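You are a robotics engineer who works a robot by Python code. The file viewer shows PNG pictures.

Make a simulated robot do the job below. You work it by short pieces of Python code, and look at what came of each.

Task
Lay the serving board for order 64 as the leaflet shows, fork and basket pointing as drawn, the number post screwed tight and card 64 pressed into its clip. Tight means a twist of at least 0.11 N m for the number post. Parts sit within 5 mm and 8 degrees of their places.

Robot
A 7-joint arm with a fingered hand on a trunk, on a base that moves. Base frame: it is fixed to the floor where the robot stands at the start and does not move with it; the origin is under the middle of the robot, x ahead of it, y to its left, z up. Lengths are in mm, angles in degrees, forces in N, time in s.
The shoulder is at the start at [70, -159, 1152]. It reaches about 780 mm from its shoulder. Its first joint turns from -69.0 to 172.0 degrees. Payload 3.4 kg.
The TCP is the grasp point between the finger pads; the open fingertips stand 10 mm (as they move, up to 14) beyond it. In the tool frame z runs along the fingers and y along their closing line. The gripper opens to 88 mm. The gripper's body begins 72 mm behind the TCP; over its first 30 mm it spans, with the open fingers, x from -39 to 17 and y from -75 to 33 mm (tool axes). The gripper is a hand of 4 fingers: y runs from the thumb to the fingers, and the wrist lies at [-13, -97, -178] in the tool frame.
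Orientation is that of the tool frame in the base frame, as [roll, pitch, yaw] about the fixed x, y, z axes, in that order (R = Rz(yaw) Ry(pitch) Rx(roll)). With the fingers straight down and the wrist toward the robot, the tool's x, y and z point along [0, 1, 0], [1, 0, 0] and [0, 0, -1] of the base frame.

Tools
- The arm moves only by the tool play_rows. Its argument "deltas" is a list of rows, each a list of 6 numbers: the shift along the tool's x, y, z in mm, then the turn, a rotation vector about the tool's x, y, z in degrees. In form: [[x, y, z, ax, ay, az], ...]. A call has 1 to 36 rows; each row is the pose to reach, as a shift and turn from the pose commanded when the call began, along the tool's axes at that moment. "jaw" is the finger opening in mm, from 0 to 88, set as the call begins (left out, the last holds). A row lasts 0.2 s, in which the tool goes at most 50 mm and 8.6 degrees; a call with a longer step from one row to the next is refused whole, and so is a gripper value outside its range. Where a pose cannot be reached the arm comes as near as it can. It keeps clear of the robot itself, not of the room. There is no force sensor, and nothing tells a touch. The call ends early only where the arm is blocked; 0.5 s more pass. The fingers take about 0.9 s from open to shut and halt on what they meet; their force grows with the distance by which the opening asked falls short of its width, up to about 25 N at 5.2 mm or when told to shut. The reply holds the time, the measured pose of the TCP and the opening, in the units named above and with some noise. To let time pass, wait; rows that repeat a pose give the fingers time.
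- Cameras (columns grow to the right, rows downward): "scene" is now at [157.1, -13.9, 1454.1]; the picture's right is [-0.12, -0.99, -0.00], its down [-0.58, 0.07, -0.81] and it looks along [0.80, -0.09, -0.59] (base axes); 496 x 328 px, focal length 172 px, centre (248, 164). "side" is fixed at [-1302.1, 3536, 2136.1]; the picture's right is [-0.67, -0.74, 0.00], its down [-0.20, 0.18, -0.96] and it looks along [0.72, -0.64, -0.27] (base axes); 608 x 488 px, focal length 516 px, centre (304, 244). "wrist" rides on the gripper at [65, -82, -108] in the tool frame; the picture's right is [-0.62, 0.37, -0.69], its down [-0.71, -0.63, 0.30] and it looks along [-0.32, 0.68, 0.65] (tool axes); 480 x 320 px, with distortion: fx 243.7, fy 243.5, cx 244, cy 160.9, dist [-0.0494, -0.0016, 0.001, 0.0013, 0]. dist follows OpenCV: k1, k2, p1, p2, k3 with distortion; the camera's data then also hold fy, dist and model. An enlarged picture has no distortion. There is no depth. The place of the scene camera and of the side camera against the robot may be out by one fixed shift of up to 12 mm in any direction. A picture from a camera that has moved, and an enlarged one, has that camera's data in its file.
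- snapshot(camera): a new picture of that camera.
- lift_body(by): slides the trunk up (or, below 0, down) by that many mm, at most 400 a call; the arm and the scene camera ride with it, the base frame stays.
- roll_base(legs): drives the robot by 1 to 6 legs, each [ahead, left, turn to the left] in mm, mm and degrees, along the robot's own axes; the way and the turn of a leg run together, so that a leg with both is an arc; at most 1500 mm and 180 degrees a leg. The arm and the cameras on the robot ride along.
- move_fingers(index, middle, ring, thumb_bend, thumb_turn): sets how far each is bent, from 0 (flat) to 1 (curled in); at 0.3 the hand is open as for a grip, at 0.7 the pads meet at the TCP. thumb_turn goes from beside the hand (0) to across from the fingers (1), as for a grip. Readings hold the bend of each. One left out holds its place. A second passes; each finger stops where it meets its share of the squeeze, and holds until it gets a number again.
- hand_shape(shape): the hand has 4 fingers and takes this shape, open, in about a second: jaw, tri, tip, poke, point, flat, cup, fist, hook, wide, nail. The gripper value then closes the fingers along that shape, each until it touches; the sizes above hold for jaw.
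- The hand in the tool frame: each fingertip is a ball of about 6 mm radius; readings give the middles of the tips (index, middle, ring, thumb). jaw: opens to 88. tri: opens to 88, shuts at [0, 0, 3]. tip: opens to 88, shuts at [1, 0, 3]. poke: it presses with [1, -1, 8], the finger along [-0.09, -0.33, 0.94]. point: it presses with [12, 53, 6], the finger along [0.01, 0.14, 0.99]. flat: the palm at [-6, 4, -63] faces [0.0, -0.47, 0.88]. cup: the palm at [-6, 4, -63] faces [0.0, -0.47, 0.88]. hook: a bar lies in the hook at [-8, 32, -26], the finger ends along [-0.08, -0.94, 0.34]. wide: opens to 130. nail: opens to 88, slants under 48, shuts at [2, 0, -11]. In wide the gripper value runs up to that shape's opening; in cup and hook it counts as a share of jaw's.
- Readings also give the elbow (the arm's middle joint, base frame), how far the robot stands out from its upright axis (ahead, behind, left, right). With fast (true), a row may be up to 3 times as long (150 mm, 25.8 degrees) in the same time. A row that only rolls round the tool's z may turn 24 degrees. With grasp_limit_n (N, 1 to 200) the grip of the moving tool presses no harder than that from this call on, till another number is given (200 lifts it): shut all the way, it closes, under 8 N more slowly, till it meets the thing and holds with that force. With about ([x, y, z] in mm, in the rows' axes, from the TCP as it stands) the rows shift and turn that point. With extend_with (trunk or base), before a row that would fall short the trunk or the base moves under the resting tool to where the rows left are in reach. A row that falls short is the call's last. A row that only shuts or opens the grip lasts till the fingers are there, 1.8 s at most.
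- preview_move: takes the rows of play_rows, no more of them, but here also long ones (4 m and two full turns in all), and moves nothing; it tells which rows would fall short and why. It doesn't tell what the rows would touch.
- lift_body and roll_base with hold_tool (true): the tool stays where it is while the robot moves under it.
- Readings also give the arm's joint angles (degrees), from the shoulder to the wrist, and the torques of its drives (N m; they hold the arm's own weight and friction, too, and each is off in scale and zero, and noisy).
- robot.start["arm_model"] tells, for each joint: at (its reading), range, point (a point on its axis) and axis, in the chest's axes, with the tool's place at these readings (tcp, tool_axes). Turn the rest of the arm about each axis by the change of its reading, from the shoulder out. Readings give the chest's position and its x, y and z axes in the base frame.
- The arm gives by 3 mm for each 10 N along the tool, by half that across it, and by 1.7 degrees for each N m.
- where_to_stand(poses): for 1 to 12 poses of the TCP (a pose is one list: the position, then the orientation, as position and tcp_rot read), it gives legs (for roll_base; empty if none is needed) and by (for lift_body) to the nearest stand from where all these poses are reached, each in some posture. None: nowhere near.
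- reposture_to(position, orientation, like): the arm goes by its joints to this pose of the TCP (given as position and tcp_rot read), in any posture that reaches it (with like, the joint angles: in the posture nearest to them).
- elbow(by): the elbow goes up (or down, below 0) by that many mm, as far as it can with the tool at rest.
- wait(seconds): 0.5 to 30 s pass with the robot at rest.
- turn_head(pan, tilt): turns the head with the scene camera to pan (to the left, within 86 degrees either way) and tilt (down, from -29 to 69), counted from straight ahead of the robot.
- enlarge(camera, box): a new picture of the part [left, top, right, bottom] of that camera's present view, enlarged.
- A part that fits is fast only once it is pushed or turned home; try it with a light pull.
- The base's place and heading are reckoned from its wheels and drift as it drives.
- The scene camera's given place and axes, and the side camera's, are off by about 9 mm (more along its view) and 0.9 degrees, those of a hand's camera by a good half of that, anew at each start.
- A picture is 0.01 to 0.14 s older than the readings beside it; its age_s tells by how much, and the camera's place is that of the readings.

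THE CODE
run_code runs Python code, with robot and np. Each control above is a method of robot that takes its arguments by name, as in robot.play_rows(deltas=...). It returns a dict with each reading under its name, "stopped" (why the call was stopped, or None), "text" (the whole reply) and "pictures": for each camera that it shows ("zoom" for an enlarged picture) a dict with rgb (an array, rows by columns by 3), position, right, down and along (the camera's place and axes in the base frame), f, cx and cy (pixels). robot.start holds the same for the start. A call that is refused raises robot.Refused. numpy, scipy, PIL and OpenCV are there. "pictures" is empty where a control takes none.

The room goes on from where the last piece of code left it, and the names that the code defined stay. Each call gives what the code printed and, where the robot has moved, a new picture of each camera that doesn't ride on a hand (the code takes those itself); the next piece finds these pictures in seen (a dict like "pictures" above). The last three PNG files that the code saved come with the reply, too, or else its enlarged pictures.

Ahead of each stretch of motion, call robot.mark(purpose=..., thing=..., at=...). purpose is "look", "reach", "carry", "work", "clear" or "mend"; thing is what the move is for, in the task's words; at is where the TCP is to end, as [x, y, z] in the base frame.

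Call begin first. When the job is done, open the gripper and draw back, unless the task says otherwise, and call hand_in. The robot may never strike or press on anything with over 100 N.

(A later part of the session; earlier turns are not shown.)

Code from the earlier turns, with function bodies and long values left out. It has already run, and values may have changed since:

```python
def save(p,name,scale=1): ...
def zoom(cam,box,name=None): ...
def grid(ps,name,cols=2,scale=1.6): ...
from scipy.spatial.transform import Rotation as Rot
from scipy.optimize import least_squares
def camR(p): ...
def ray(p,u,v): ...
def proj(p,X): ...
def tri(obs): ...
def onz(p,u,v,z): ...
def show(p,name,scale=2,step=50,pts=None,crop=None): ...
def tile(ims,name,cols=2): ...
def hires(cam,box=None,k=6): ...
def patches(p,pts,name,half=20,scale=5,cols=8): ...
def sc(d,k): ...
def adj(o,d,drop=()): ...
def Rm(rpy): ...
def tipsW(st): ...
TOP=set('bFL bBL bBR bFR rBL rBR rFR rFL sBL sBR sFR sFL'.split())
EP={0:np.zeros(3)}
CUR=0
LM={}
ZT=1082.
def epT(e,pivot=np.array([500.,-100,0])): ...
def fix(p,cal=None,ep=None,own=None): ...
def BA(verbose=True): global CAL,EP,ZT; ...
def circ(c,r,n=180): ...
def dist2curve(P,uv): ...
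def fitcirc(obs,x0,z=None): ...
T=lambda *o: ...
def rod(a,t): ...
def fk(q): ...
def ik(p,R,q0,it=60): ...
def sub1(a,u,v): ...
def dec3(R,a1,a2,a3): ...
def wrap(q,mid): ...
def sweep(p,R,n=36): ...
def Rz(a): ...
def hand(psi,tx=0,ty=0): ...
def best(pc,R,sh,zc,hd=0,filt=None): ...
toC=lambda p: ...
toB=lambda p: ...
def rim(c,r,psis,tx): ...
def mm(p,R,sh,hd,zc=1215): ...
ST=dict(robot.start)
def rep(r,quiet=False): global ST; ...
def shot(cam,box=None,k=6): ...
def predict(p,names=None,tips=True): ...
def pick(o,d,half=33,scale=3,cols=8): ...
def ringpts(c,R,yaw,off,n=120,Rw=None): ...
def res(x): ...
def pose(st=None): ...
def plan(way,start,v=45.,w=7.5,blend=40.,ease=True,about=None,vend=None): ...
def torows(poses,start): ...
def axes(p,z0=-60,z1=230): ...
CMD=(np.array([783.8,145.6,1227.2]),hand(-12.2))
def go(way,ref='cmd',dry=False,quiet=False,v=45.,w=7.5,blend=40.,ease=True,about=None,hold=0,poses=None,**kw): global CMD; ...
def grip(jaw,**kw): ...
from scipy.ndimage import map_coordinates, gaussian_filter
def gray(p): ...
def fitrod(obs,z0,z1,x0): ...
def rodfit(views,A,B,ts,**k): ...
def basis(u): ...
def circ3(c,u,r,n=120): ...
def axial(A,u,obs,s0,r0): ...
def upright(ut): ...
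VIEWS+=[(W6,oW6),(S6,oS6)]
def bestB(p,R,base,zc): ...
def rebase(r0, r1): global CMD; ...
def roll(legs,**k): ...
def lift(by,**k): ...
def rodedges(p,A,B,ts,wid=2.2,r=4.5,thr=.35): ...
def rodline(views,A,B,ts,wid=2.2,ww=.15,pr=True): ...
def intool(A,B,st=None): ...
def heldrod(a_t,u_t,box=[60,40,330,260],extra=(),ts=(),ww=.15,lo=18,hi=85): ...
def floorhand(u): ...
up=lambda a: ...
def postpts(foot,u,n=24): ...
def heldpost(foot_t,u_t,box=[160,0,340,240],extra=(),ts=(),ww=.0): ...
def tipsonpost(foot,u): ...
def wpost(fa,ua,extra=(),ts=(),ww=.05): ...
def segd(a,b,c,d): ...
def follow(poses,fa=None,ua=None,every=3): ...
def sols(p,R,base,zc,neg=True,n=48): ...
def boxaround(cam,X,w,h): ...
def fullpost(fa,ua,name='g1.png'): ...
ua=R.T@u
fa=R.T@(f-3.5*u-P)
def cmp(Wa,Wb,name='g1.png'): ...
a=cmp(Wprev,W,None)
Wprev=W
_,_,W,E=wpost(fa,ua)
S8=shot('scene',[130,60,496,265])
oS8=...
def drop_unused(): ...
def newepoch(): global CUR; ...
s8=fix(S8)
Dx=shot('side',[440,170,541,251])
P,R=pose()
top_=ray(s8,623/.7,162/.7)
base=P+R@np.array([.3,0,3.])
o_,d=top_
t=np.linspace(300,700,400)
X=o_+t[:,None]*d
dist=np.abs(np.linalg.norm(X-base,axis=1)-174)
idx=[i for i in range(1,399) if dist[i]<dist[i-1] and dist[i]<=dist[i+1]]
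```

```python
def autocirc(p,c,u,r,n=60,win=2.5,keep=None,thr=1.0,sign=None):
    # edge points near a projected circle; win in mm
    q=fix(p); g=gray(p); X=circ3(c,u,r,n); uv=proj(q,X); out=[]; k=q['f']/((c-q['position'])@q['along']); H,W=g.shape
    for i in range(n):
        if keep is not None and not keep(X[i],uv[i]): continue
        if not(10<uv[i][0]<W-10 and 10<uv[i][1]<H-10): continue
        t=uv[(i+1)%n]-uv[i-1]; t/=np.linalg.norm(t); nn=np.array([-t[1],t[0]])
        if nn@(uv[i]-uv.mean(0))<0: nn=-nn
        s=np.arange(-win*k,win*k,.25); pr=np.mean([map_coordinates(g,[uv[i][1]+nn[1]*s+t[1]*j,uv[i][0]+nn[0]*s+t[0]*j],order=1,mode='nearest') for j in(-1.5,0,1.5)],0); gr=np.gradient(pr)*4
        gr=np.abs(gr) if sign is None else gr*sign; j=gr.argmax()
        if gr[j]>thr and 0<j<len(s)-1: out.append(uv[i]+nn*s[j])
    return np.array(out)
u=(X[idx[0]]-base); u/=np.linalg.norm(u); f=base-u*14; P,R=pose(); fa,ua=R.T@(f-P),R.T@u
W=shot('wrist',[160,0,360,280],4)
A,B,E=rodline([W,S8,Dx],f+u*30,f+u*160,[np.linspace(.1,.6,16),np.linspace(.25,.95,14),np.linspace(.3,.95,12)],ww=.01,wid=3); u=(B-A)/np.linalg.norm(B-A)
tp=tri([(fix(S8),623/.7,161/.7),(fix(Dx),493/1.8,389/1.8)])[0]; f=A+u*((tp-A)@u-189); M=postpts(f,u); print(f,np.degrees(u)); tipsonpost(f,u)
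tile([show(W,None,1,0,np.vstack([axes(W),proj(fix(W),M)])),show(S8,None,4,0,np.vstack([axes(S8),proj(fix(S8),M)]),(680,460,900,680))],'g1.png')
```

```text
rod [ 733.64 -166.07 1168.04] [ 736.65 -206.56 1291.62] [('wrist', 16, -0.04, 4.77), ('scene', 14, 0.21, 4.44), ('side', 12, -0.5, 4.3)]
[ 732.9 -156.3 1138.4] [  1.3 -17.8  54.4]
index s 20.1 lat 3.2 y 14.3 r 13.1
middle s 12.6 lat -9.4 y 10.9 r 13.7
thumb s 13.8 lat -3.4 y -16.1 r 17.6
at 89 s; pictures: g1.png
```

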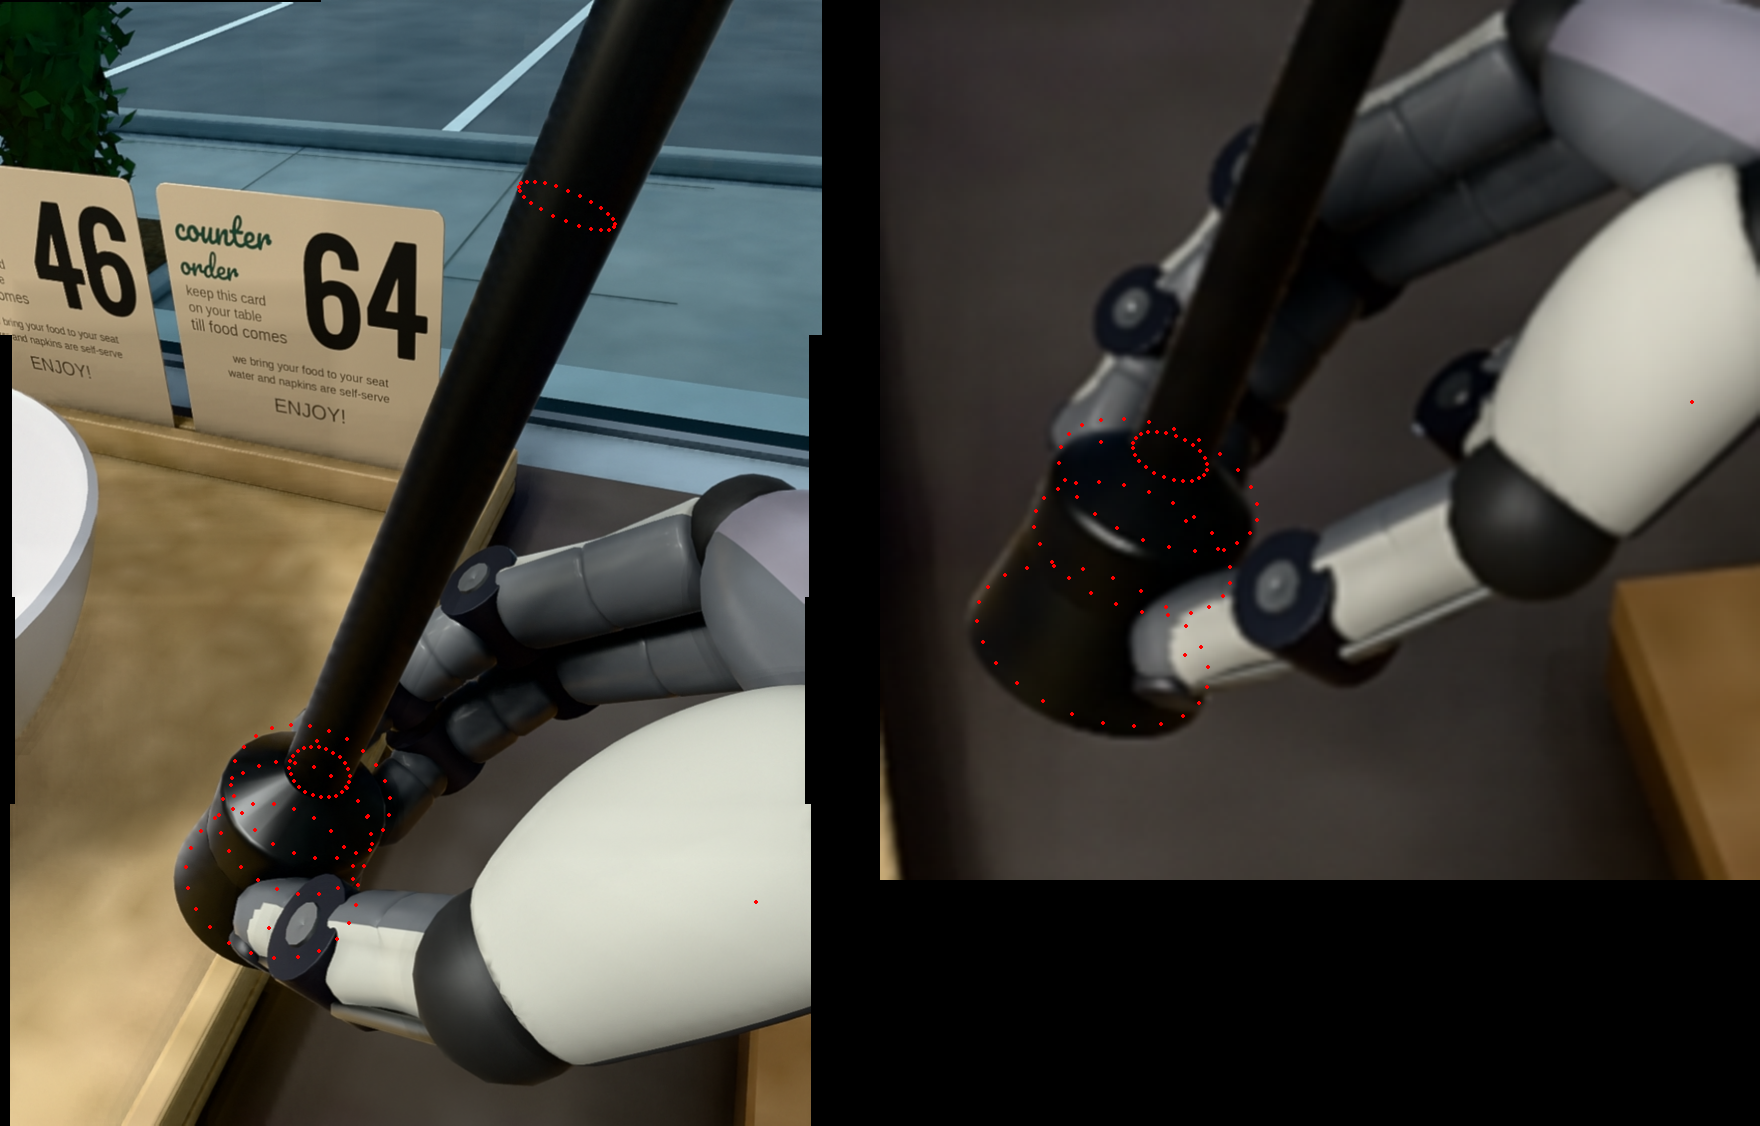

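```python
P,R=pose(); c=fix(W)['position']; d=(c-f)/np.linalg.norm(c-f); f=f-u*1.0+d*2.5; ua=R.T@u; ua[1]-=.03; ua/=np.linalg.norm(ua); fa=R.T@(f-P); print(fa,ua*57.3); tipsonpost(f,u)
def upr(a,ua): return Rz(a)@Rot.align_vectors([[0,0,1],[0,-1,0]],[ua,[0,1,0]],weights=[np.inf,1])[0].as_matrix()
stud=LM['stud'].copy(); off=P-CMD[0]
way=[(np.array([729,-290,1128.]),upr(83,ua)),(np.r_[stud[:2],1101]-off,upr(85,ua))]
ps=plan(way,CMD,45,7.5,40,True,fa); go(None,poses=ps,dry=True)
for end in (-20,-60,-95):
    ps2=plan([(np.r_[stud[:2],1076],upr(a,ua)) for a in np.linspace(85,end,5)],ps[-1],45,10,1,False,fa); go(None,poses=ps+ps2,dry=True)
follow(ps+ps2,fa,ua,2)
```

```text
[-4.8 -0.4 16.7] [ 30.7   3.  -48.3]
index s 19.1 lat 3.3 y 15.6 r 14.5
middle s 11.6 lat -9.3 y 12.2 r 14.7
thumb s 12.7 lat -3.3 y -14.8 r 16.2
8 rows; every row is in reach
fingertips at the last pose, as now bent (base frame): [[742.0, -421.0, 1119.0], [739.0, -434.0, 1111.0], [717.0, -475.0, 1151.0], [712.0, -425.0, 1113.0]]
20 rows; every row is in reach
fingertips at the last pose, as now bent (base frame): [[727.0, -440.0, 1094.0], [716.0, -433.0, 1086.0], [681.0, -401.0, 1126.0], [731.0, -410.0, 1088.0]]
24 rows; would fall short: row 23, 24 (row 23: joint 6, 7 at its end (1 is at the shoulder); short by 1.0 mm and 4.0 degrees; another posture of the arm reaches the last pose; with extend_with the robot looks for a place from which the rows are in reach)
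fingertips at the last pose, as now bent (base frame): [[718.0, -435.0, 1094.0], [714.0, -423.0, 1086.0], [708.0, -377.0, 1126.0], [740.0, -415.0, 1088.0]]
27 rows; would fall short: row 23, 24, 25, 26, 27 (row 23: joint 6, 7 at its end (1 is at the shoulder); short by 1.0 mm and 9.0 degrees; another posture of the arm reaches the last pose; with extend_with the robot looks for a place from which the rows are in reach)
fingertips at the last pose, as now bent (base frame): [[714.0, -427.0, 1094.0], [717.0, -415.0, 1086.0], [739.0, -374.0, 1127.0], [744.0, -423.0, 1088.0]]
0 [156.  92.  35. 124. -84. -42.  59.] 0.0 elb [ 354. -438. 1210.] rod-forearm 153
2 [158.  98.  39. 116. -82. -56.  41.] 0.0 elb [ 342. -437. 1186.] rod-forearm 153
4 [159. 101.  41. 104. -79. -64.  23.] 0.0 elb [ 336. -436. 1172.] rod-forearm 153
6 [160. 101.  39.  88. -71. -68.   5.] 0.1 elb [ 339. -436. 1174.] rod-forearm 153
8 [159. 104.  39.  88. -75. -65.   6.] 0.0 elb [ 332. -433. 1158.] rod-forearm 153
10 [151. 111.  49. 103. -98. -61.  35.] 0.1 elb [ 307. -426. 1133.] rod-forearm 153
12 [ 147.  113.   50.  115. -120.  -65.   67.] 0.1 elb [ 297. -424. 1130.] rod-forearm 153
14 [ 147.  108.   46.  121. -136.  -76.   96.] 0.1 elb [ 309. -430. 1146.] rod-forearm 153
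16 [ 148.   96.   38.  122. -141.  -89.  123.] 0.1 elb [ 342. -438. 1192.] rod-forearm 153
18 [ 144.   78.   34.  117. -130.  -98.  150.] 0.1 elb [ 392. -428. 1260.] rod-forearm 153
20 [ 135.   64.   38.  107. -116. -105.  169.] 0.0 elb [ 443. -401. 1296.] rod-forearm 146
22 [ 120.   58.   53.   89. -108. -115.  172.] 20.1 elb [ 482. -383. 1283.] rod-forearm 118
24 [130.   6. -18.  75. -35. -81. 172.] 0.0 elb [ 558. -195. 1371.] rod-forearm 151
26 [117.   5. -29.  54. -15. -98. 172.] 0.2 elb [ 587. -196. 1316.] rod-forearm 141
at 89 s; pictures: scene, side
```

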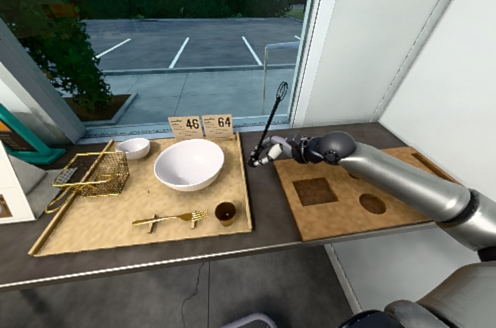

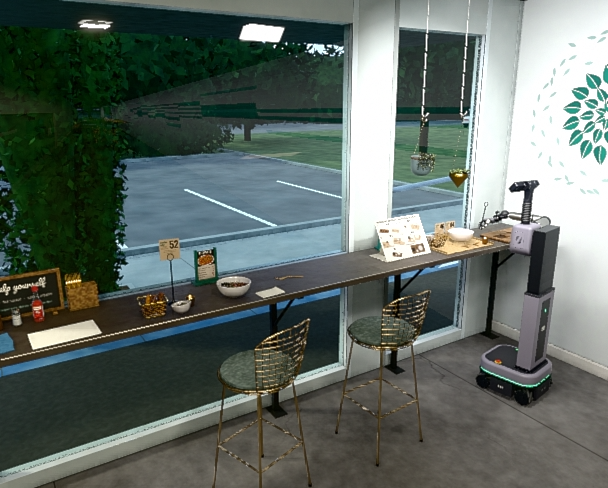

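```python
way=[(np.array([729,-290,1128.]),upr(88,ua)),(np.r_[stud[:2],1101]-off,upr(98,ua))]
ps=plan(way,CMD,45,7.5,40,True,fa); r=go(None,poses=ps,dry=True); assert 'every row' in r['text']
go(None,poses=ps)
def lookpost(fa,ua,name='g1.png',wbox=[150,0,350,320]):
    P,R=pose(); f=P+R@fa; u=R@ua
    Sx=shot('scene',boxaround('scene',f+u*70,100,125)); Dx=shot('side',boxaround('side',f+u*90,101,81)); W=shot('wrist',wbox,4)
    A,B,E=rodline([W,Sx,Dx],f+u*30,f+u*160,[np.linspace(.1,.6,16),np.linspace(.3,.95,14),np.linspace(.4,.95,12)],ww=.01,wid=3); u=(B-A)/np.linalg.norm(B-A); f=A-30*u
    print('foot',f,'tilt',np.degrees(u[:2])); M=np.vstack([postpts(f,u),circ(LM['stud'],3,12),circ(np.r_[LM['stud'][:2],ZT],3,12)])
    tile([show(W,None,.9,100,np.vstack([axes(W),proj(fix(W),M)])),show(Sx,None,1.5,50,np.vstack([axes(Sx),proj(fix(Sx),M)]))],name)
    show(Dx,'g2.png',1.8,50,proj(fix(Dx),M))
    return f,u,W,Sx,Dx
f,u,W,Sx,Dx=lookpost(fa,ua)
```

```text
8 rows; every row is in reach
fingertips at the last pose, as now bent (base frame): [[741.0, -418.0, 1119.0], [741.0, -431.0, 1111.0], [729.0, -476.0, 1151.0], [713.0, -429.0, 1113.0]]
{'time': 91.8, 'position': [729.1, -427.6, 1115.5], 'tcp_rot': [176.3, -32.2, 99.7], 'width': 16.4, 'bend': [0.62, 0.65, 1.0, 0.63, 1.0], 'fingertips': [[7.6, 15.2, 3.4], [-7.0, 11.8, 2.7], [-21.3, -3.8, -56.0], [-0.1, -15.2, 3.1]], 'joint angles': [149.3, 87.0, 35.6, 72.3, -45.5, -69.4, -19.5], 'joint torques': [5.18, -13.66, 6.64, 0.35, 0.56, 0.21, 0.06], 'elbow': [369.0, -438.9, 1228.8], 'chest position': [259.1, -3.2, 1211.4], 'robot x, y, heading': [260.2, -1.7, 0.2]}
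meas-cmd [ 4.14 -2.41 -2.13] [-0.16 -0.19 -0.28]
rod [ 728.53 -420.48 1128.85] [ 731.58 -413.8  1258.84] [('wrist', 16, -0.0, 4.65), ('scene', 14, 0.03, 4.38), ('side', 12, -0.15, 4.16)]
foot [ 727.8 -422.  1098.9] tilt [1.3 2.9]
at 92 s; pictures: scene, side, g1.png, g2.png
```

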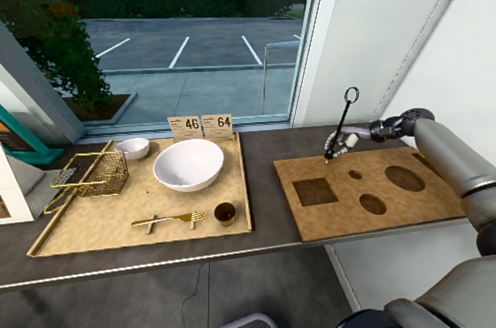

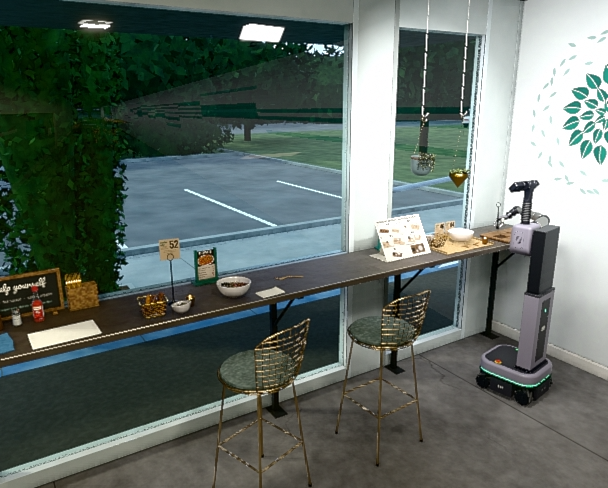

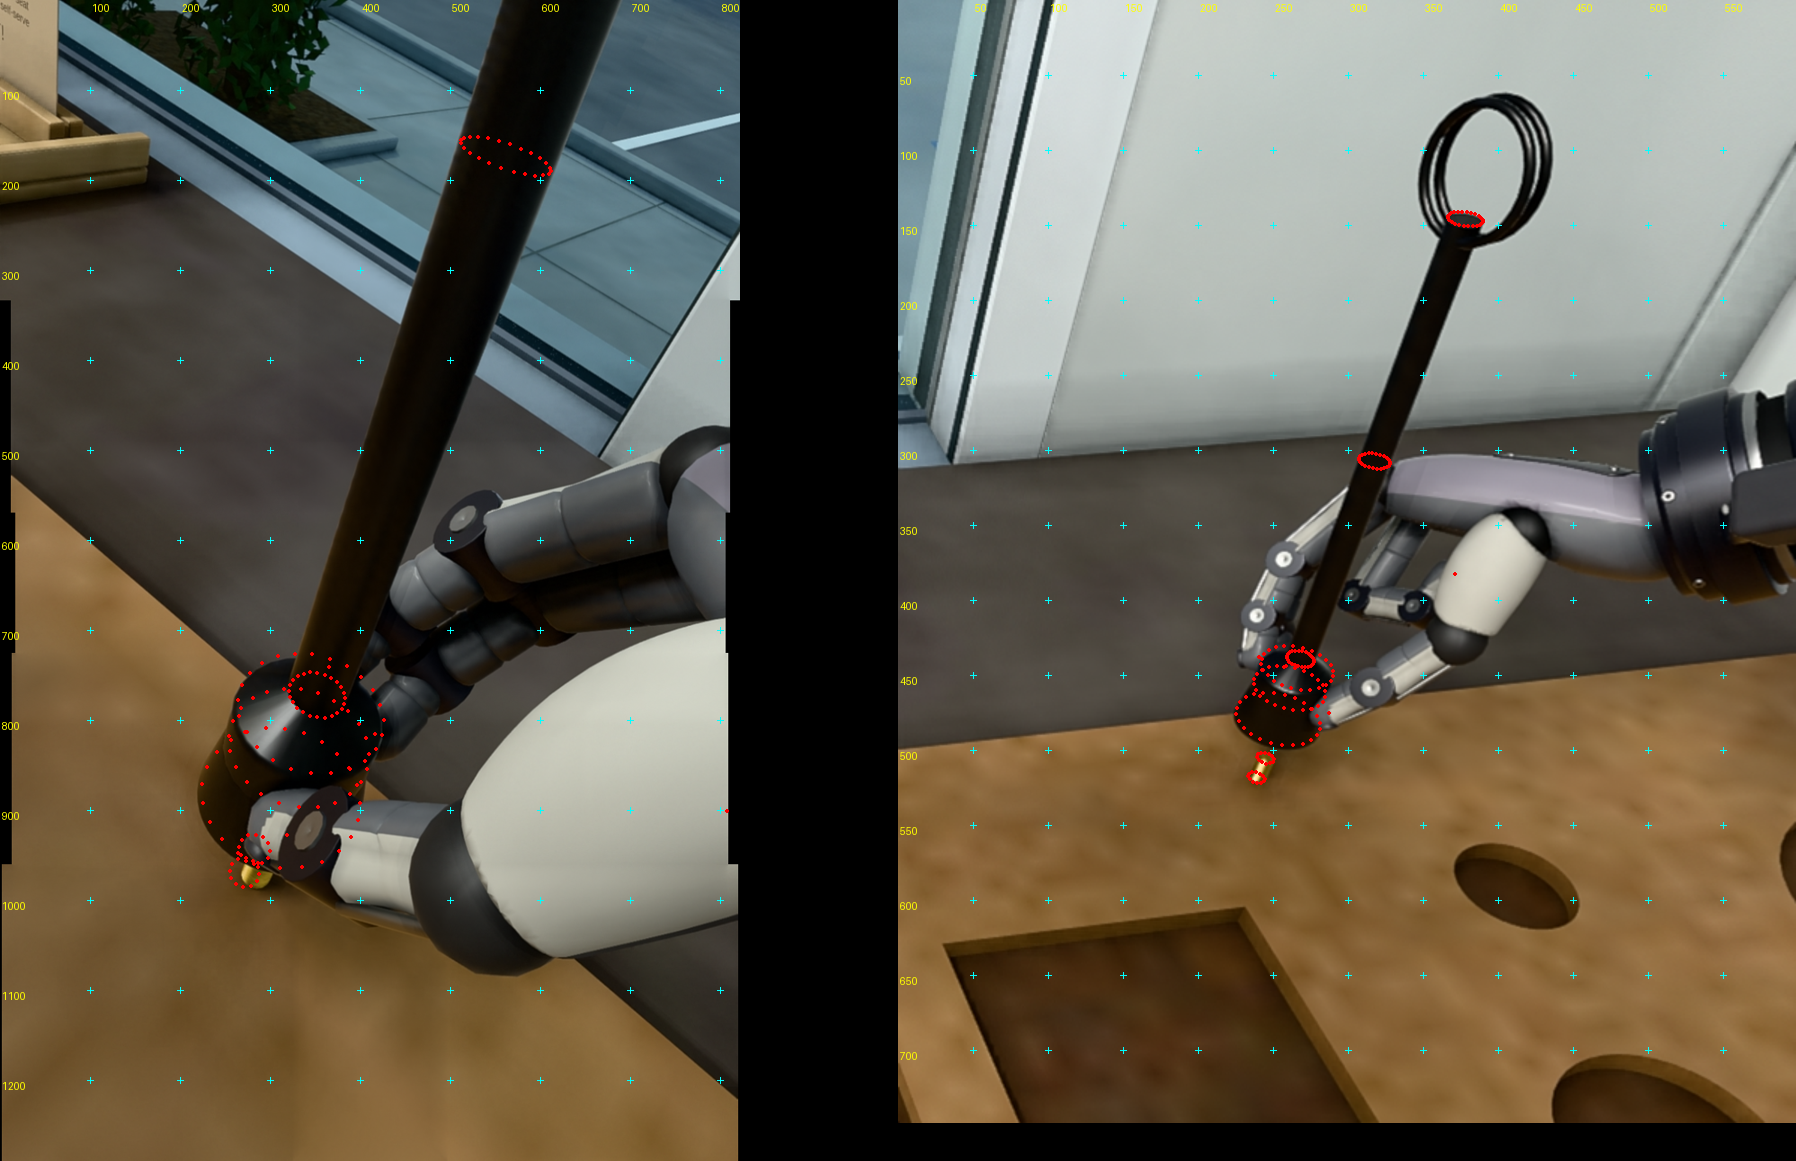

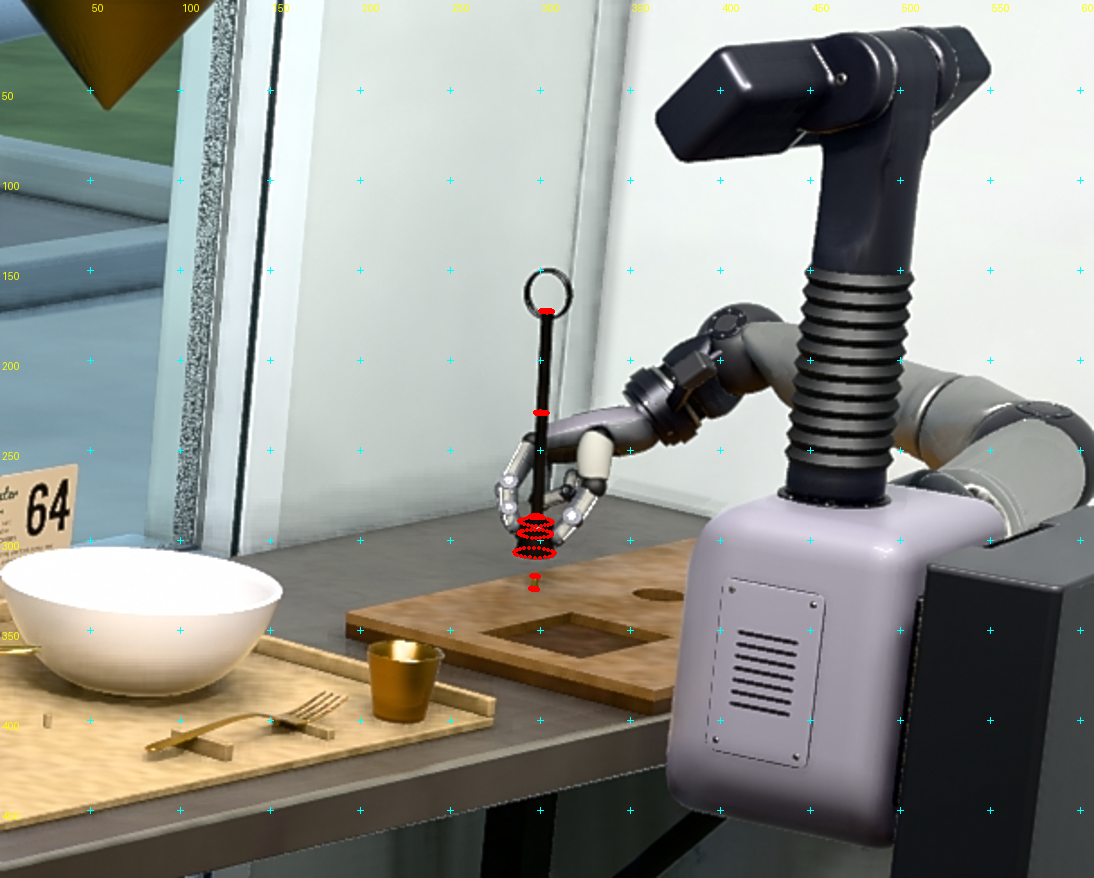

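```python
sb=np.r_[LM['stud'][:2],ZT]; pw=proj(fix(W),sb)[0]; ps_=proj(fix(Sx),sb)[0]; pt_=proj(fix(Sx),LM['stud'])[0]; print(pw,ps_,pt_)
tile([show(W,None,6,20,None,(220,900,350,1020)),show(Sx,None,7,10,None,(200,430,300,535))],'g1.png')
```

```text
[271.7 969.4] [239.  518.4] [245.  505.4]
at 92 s; pictures: g1.png
```

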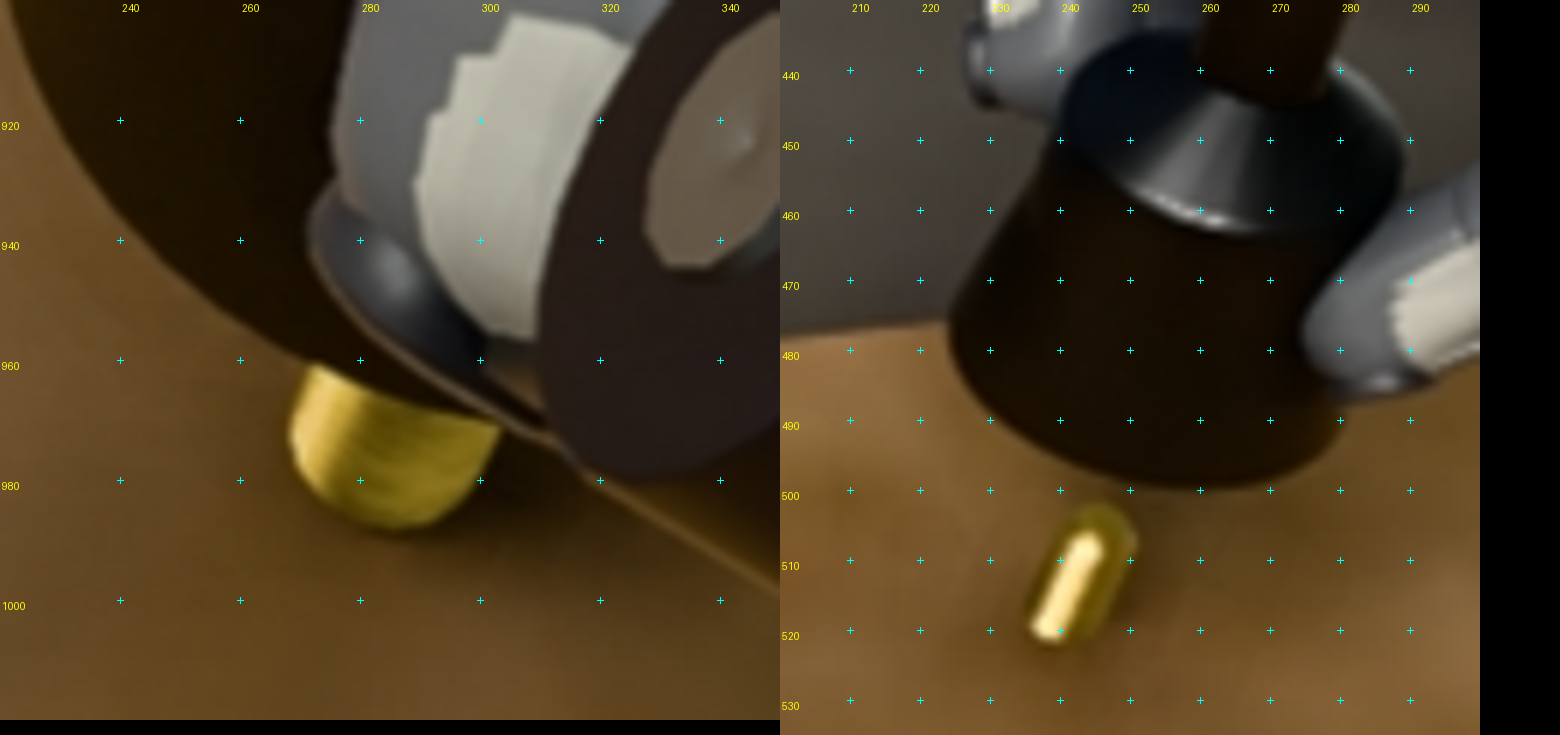

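```python
def anchor(p,X,uv):
    p.pop('own',None); o_,d=ray(fix(p),*uv); e=(X-o_)-d*((X-o_)@d); p['own']=np.r_[e,0,0,0]; return e
print(anchor(W,sb,(284.3,973)),anchor(Sx,(sb+LM['stud'])/2,(242.4,511.4)))
A,B,E=rodline([W,Sx],f+u*30,f+u*160,[np.linspace(.1,.6,16),np.linspace(.3,.95,14)],ww=.0,wid=3); u=(B-A)/np.linalg.norm(B-A)
eW=np.array([(230,918),(245,942),(265,958),(290,968)])-.4; eS=np.array([(224,477),(232,490),(245,497),(260,499.5),(275,495)])-.4
print(axial(A,u,[(W,eW)],-30,14.4),axial(A,u,[(Sx,eS)],-30,14.4))
def footfit(obs,f,u):
    s=least_squares(lambda x:np.concatenate([dist2curve(proj(fix(p),circ3(x[:3],u,x[3],240)),e)*(1 if p['cam']=='scene' else .4) for p,e in obs]+[[(x[3]-14.4)*5]]),np.r_[f,14.4]); return s.x,np.round(s.fun,1)
print(footfit([(W,eW),(Sx,eS)],A-30*u,u))
with np.printoptions(precision=2): print('line foot',A-30*u,'minus stud',A-30*u-LM['stud'],'tilt',np.degrees(u[:2]))
```

```text
[-0.7  2.2 -0.2] [-0.1  0.2 -0.3]
rod [ 726.77 -418.53 1128.79] [ 729.97 -411.81 1258.58] [('wrist', 16, 0.02, 4.6), ('scene', 14, 0.01, 4.36)]
(array([-30.8,  14.2]), array([0.3, 0.6, 0.4, 0.8])) (array([-29.4,  14.8]), array([0.7, 0.4, 0.3, 0. , 1.4]))
(array([ 726. , -419.8, 1099. ,   14.5]), array([0.4, 0.5, 0.8, 0.6, 0.7, 0.2, 0.3, 0.4, 1.2, 0.3]))
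line foot [ 726.03 -420.08 1098.84] minus stud [ 0.63  1.77 17.81] tilt [1.41 2.96]
at 92 s; pictures: none, as the robot has not moved
```

```python
f=np.array([726.03,-419.95,1098.9]); P,R=pose(); fa=R.T@(f-P); ua=R.T@u
def servo(pt,target,dR=np.eye(3),**kw):
    # move so that the measured place of the tool point pt comes to target, turned by dR
    P,R=pose(); d=np.array(target,float)-(P+R@pt); r=go([(CMD[0]+CMD[1]@pt+d,dR@CMD[1])],about=pt,**kw); P,R=pose()
    with np.printoptions(precision=2): print('miss',P+R@pt-target)
    return r
dR=Rot.align_vectors([[0,0,1]],[u])[0].as_matrix()
servo(fa,np.r_[stud[:2],1084.5],dR,v=8,w=2,quiet=True)
Wold,Sold=W,Sx
f,u,W,Sx,Dx=lookpost(fa,ua)
```

```text
meas-cmd [ 1.98 -2.06 -1.08] [-0.1  -0.24 -0.02]
miss [-2.18  0.36  1.05]
rod [ 727.78 -425.59 1115.55] [ 732.73 -432.49 1245.55] [('wrist', 16, 0.01, 4.78), ('scene', 14, 0.14, 4.38), ('side', 12, -0.62, 4.25)]
foot [ 726.6 -424.  1085.6] tilt [ 2.2 -3. ]
at 93 s; pictures: scene, side, g1.png, g2.png
```

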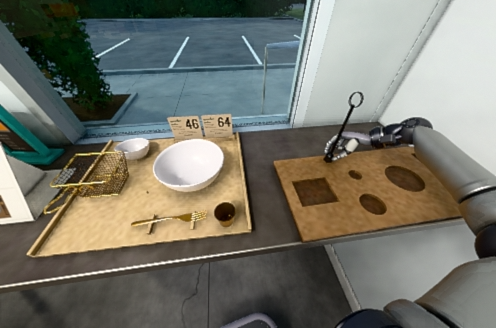

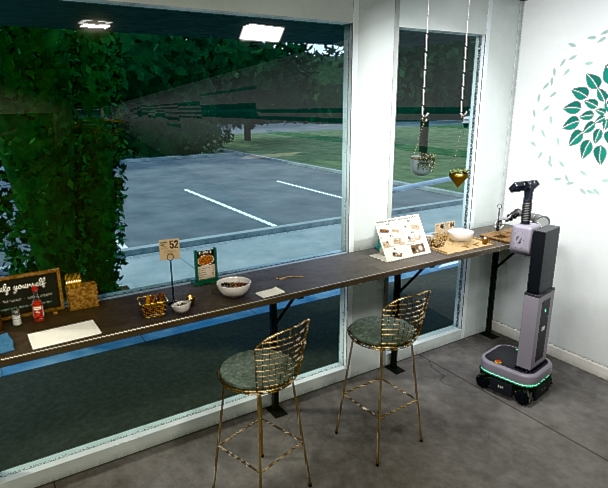

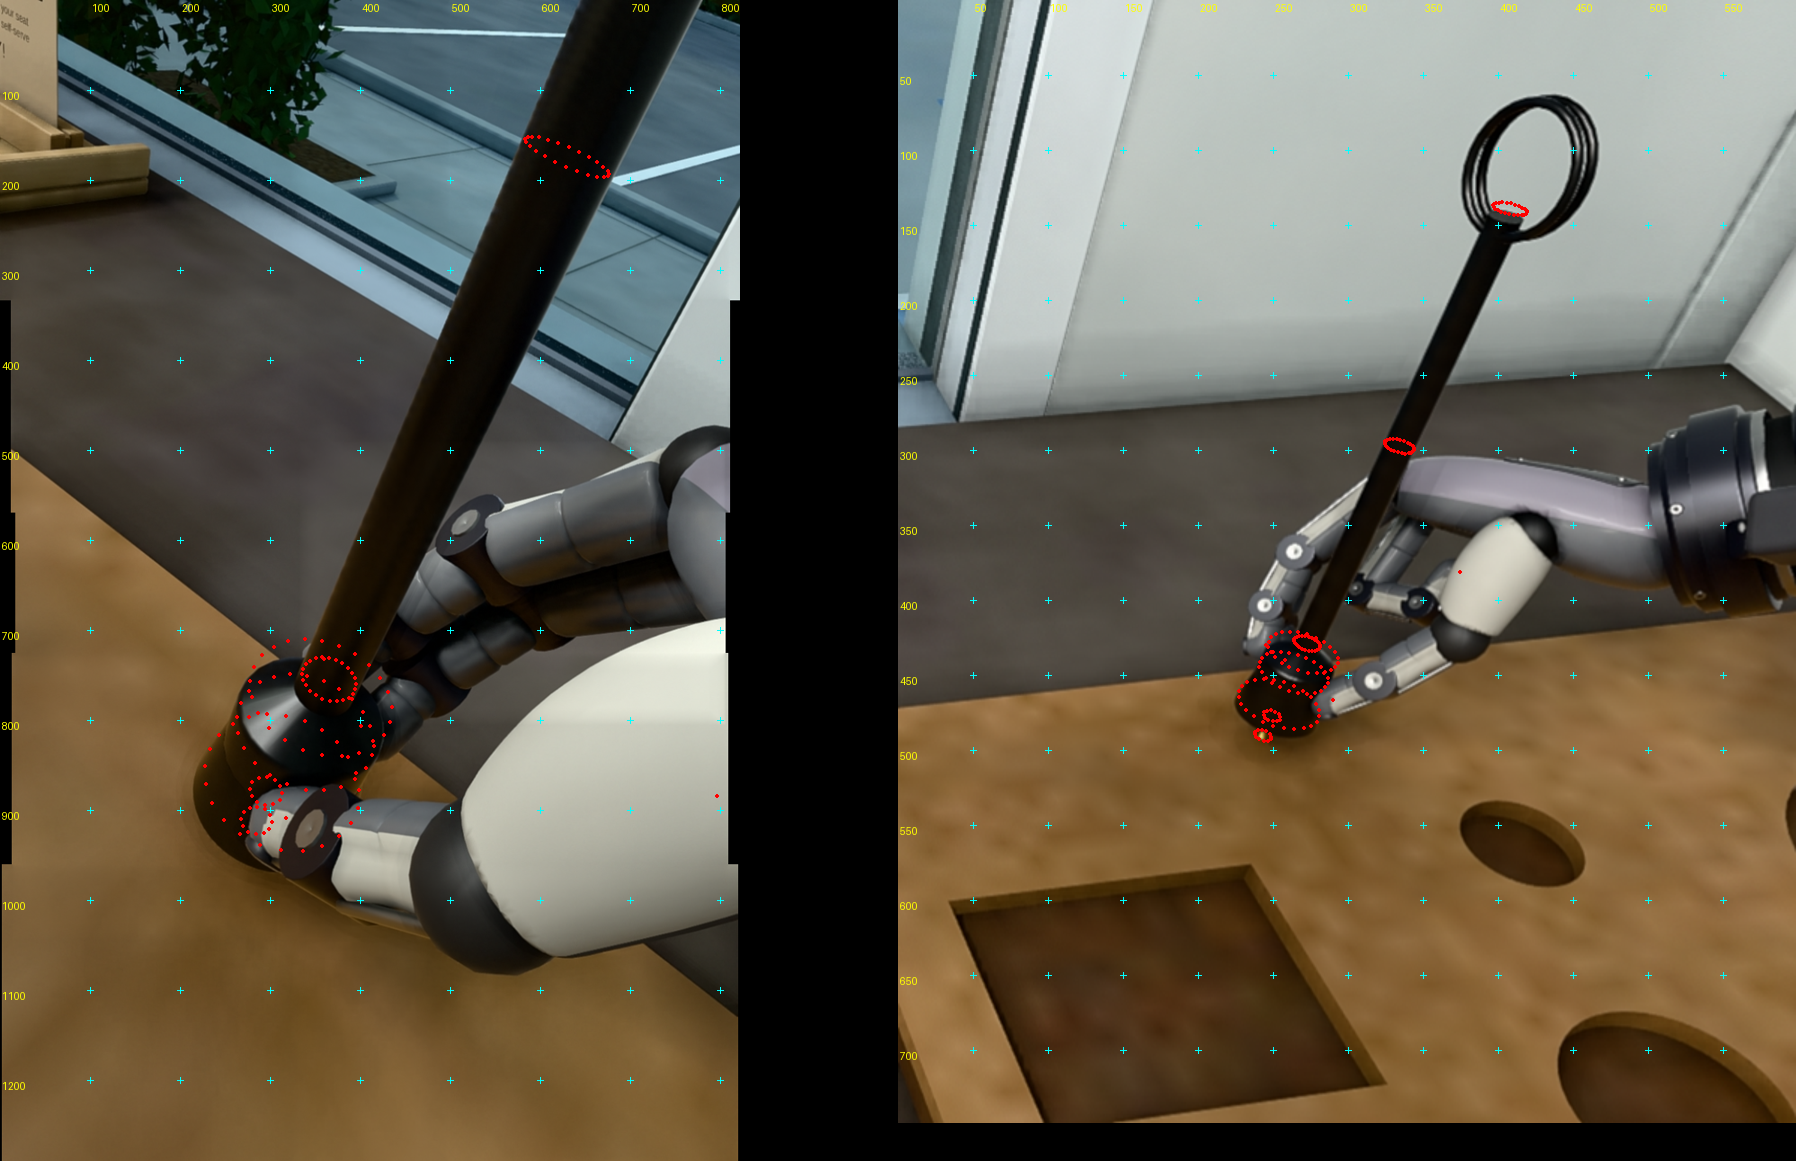

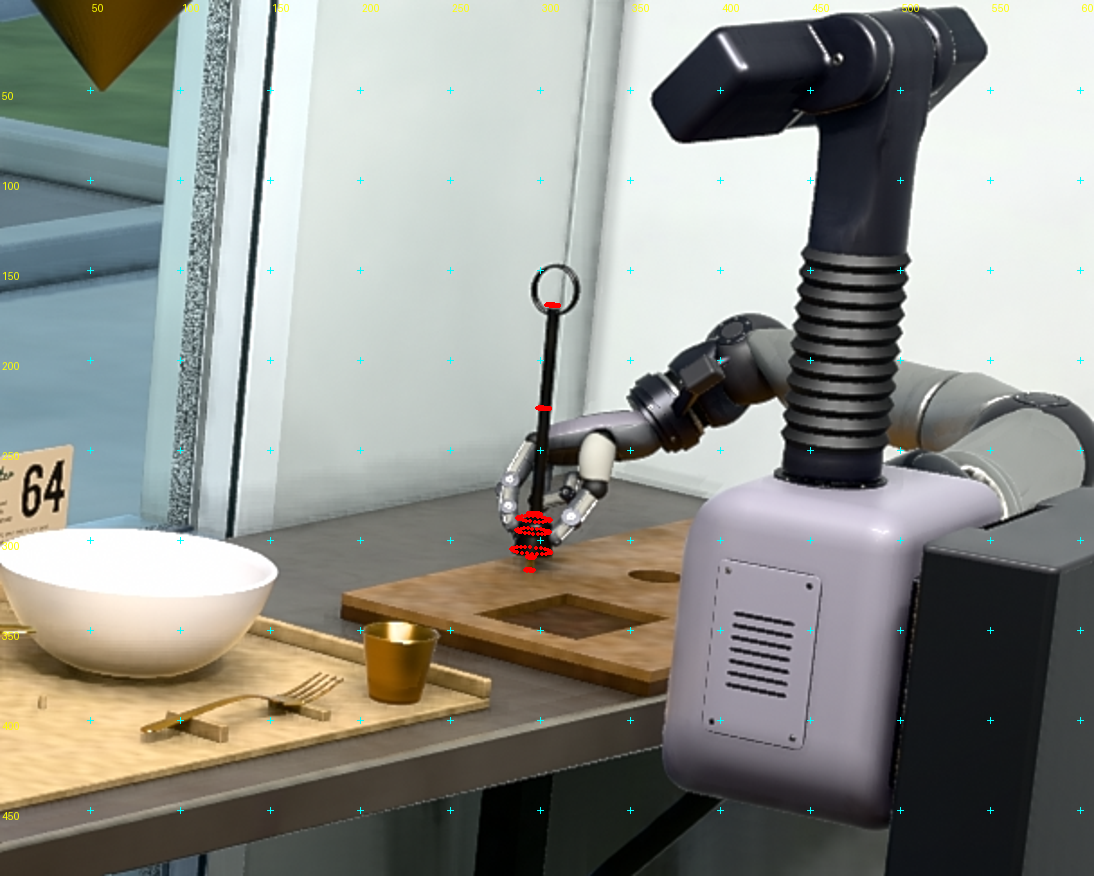

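```python
W['own']=Wold['own']; Sx['own']=Sold['own']
P,R=pose(); f=P+R@fa
A,B,E=rodline([W,Sx],f+u*30,f+u*160,[np.linspace(.1,.6,16),np.linspace(.3,.95,14)],ww=.0,wid=3); u=(B-A)/np.linalg.norm(B-A); print(f,A-30*u,np.degrees(u[:2]))
M=np.vstack([circ3(f,u,14.4,40),circ(sb,3,12)])
tile([show(W,None,4,20,proj(fix(W),M),(190,810,380,1000)),show(Sx,None,7,10,proj(fix(Sx),M),(200,410,305,515)),show(Dx,None,9,10,proj(fix(Dx),M),(260,270,340,335))],'g1.png',2)
```

```text
rod [ 726.03 -423.58 1115.4 ] [ 731.32 -430.37 1245.11] [('wrist', 16, 0.02, 4.74), ('scene', 14, 0.01, 4.32)]
[ 723.2 -421.5 1085.6] [ 724.8 -422.  1085.5] [ 2.3 -3. ]
at 93 s; pictures: g1.png
```

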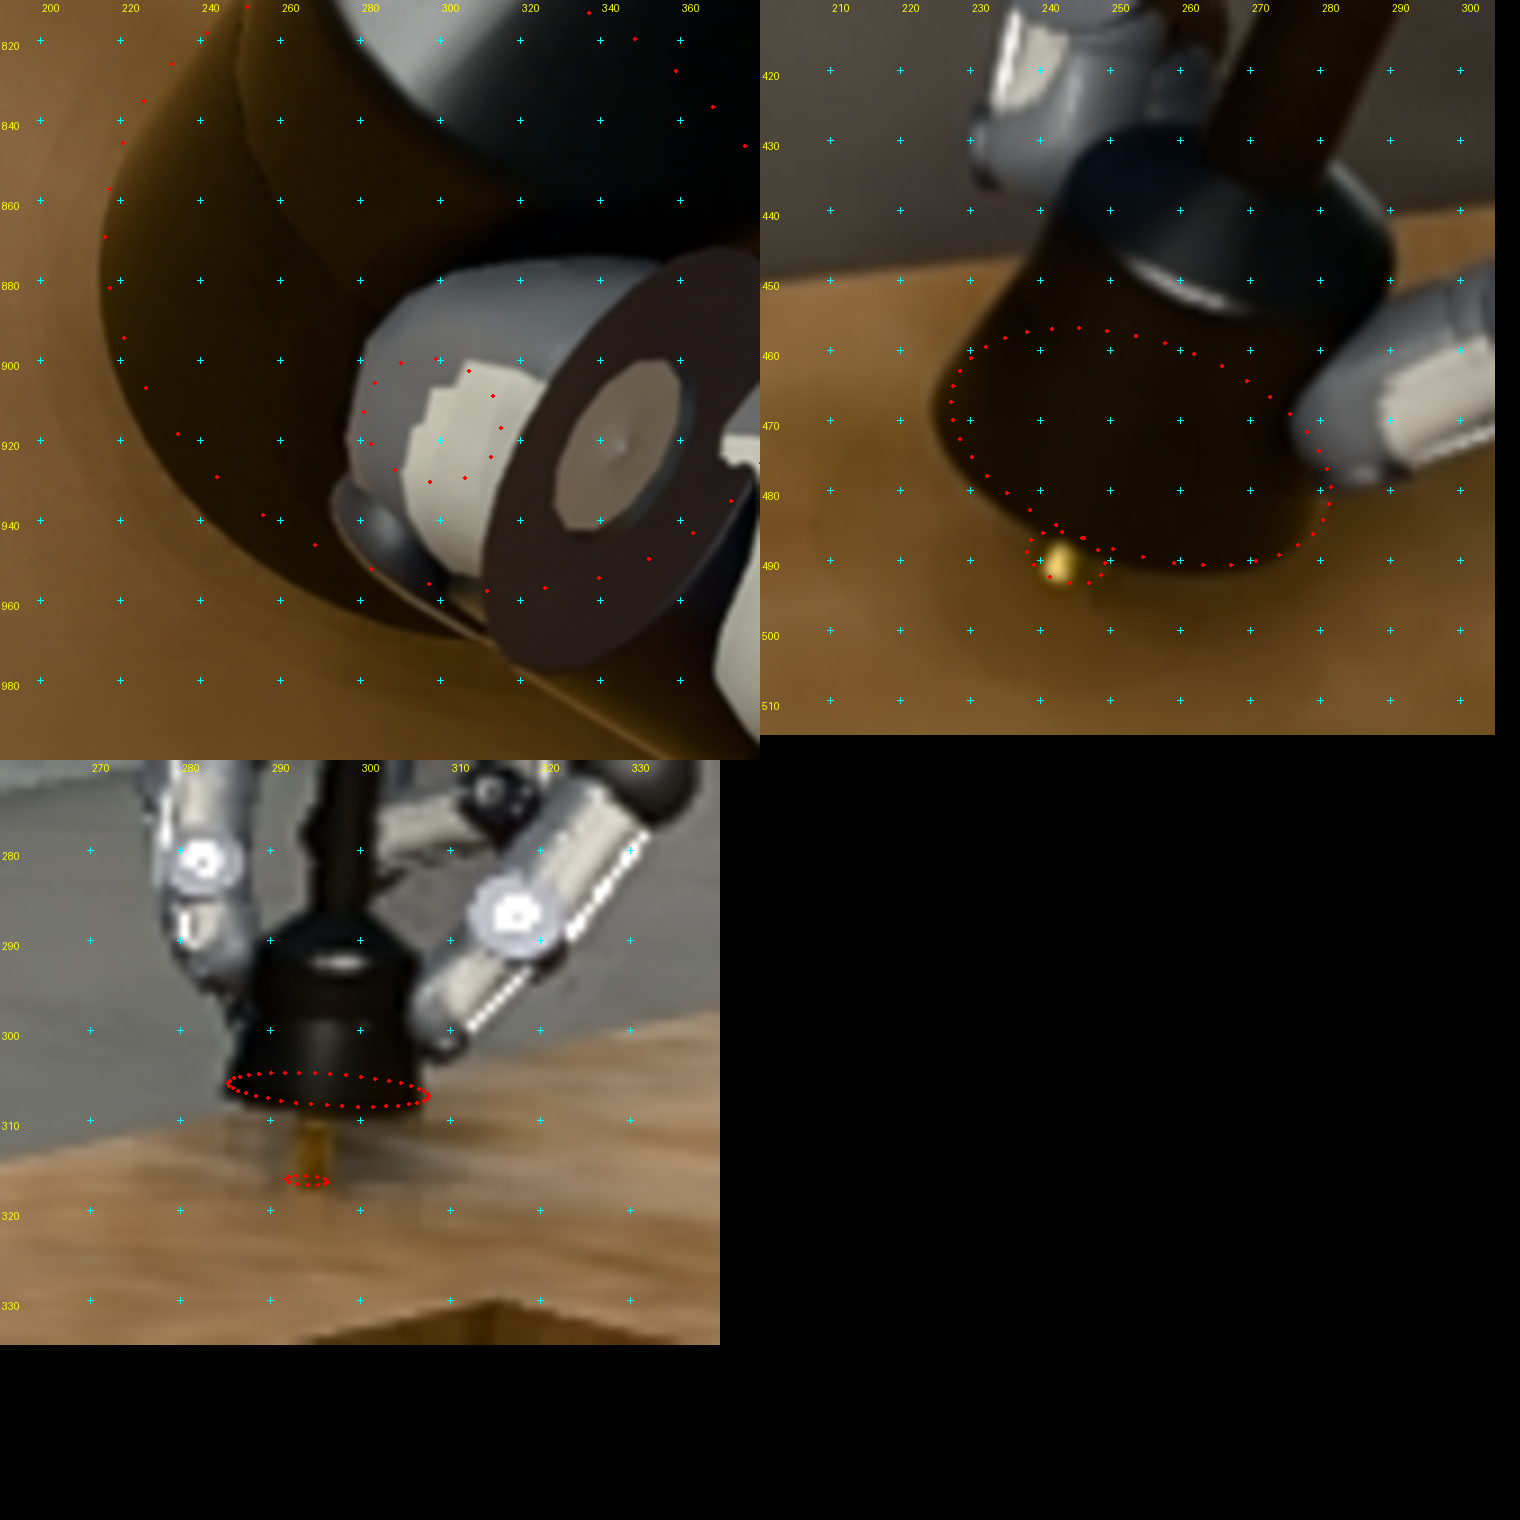

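```python
f=np.array([724.75,-421.9,1084.]); P,R=pose(); fa=R.T@(f-P); ua=R.T@u
robot.mark(purpose='work',thing='number post (set on the stud and screw it down)',at=[727,-427,1092])
servo(fa,np.r_[stud[:2],1076.5],v=3,hold=1)
def close3(fa,ua,name='g1.png'):
    P,R=pose(); f=P+R@fa; u=R@ua; c=np.r_[stud[:2],1080]
    Sx=shot('scene',boxaround('scene',c+[0,0,70],100,125)); Dx=shot('side',boxaround('side',c+[0,0,90],101,81)); W=shot('wrist',[150,0,350,320],4)
    try:
        A,B,E=rodline([W,Sx,Dx],f+u*30,f+u*160,[np.linspace(.1,.6,16),np.linspace(.3,.95,14),np.linspace(.4,.95,12)],ww=.01,wid=3); u=(B-A)/np.linalg.norm(B-A); print('foot',A-30*u,'tilt',np.degrees(u[:2]))
    except Exception as e: print(e)
    M=np.vstack([circ(np.r_[stud[:2],ZT],14.4,24)]); ims=[]
    for p,h,k in((W,130,2.6),(Sx,55,6),(Dx,36,9)):
        a,b=proj(fix(p),c+[0,0,8])[0].astype(int); ims.append(show(p,None,k,0,proj(fix(p),M),(a-h,b-h,a+h,b+h)))
    ims.append(show(Sx,None,.9,0)); tile(ims,name,2); return u,W,Sx,Dx
u,W,Sx,Dx=close3(fa,ua)
```

```text
{'time': 94.3, 'position': [728.1, -431.1, 1094.1], 'tcp_rot': [173.9, -34.9, 101.3], 'width': 15.2, 'bend': [0.62, 0.64, 1.0, 0.63, 1.0], 'fingertips': [[7.2, 14.9, 3.2], [-6.8, 11.6, 4.4], [-21.3, -3.8, -56.0], [0.3, -14.6, 1.8]], 'joint angles': [146.2, 87.7, 33.8, 70.5, -39.0, -67.2, -25.4], 'joint torques': [4.46, -14.56, 6.18, -0.17, 0.77, 0.25, -0.04], 'elbow': [367.6, -435.2, 1220.4], 'chest position': [259.1, -3.2, 1211.4], 'robot x, y, heading': [260.2, -1.7, 0.2]}
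meas-cmd [ 3.54 -3.2  -1.28] [-0.1  -0.24 -0.02]
miss [ 1.55 -1.14 -0.2 ]
rod [ 728.42 -426.43 1106.13] [ 733.38 -433.39 1235.85] [('wrist', 16, -0.0, 4.66), ('scene', 14, 0.09, 4.34), ('side', 12, -0.47, 4.33)]
foot [ 727.3 -424.8 1076.2] tilt [ 2.2 -3.1]
at 94 s; pictures: scene, side, g1.png
```

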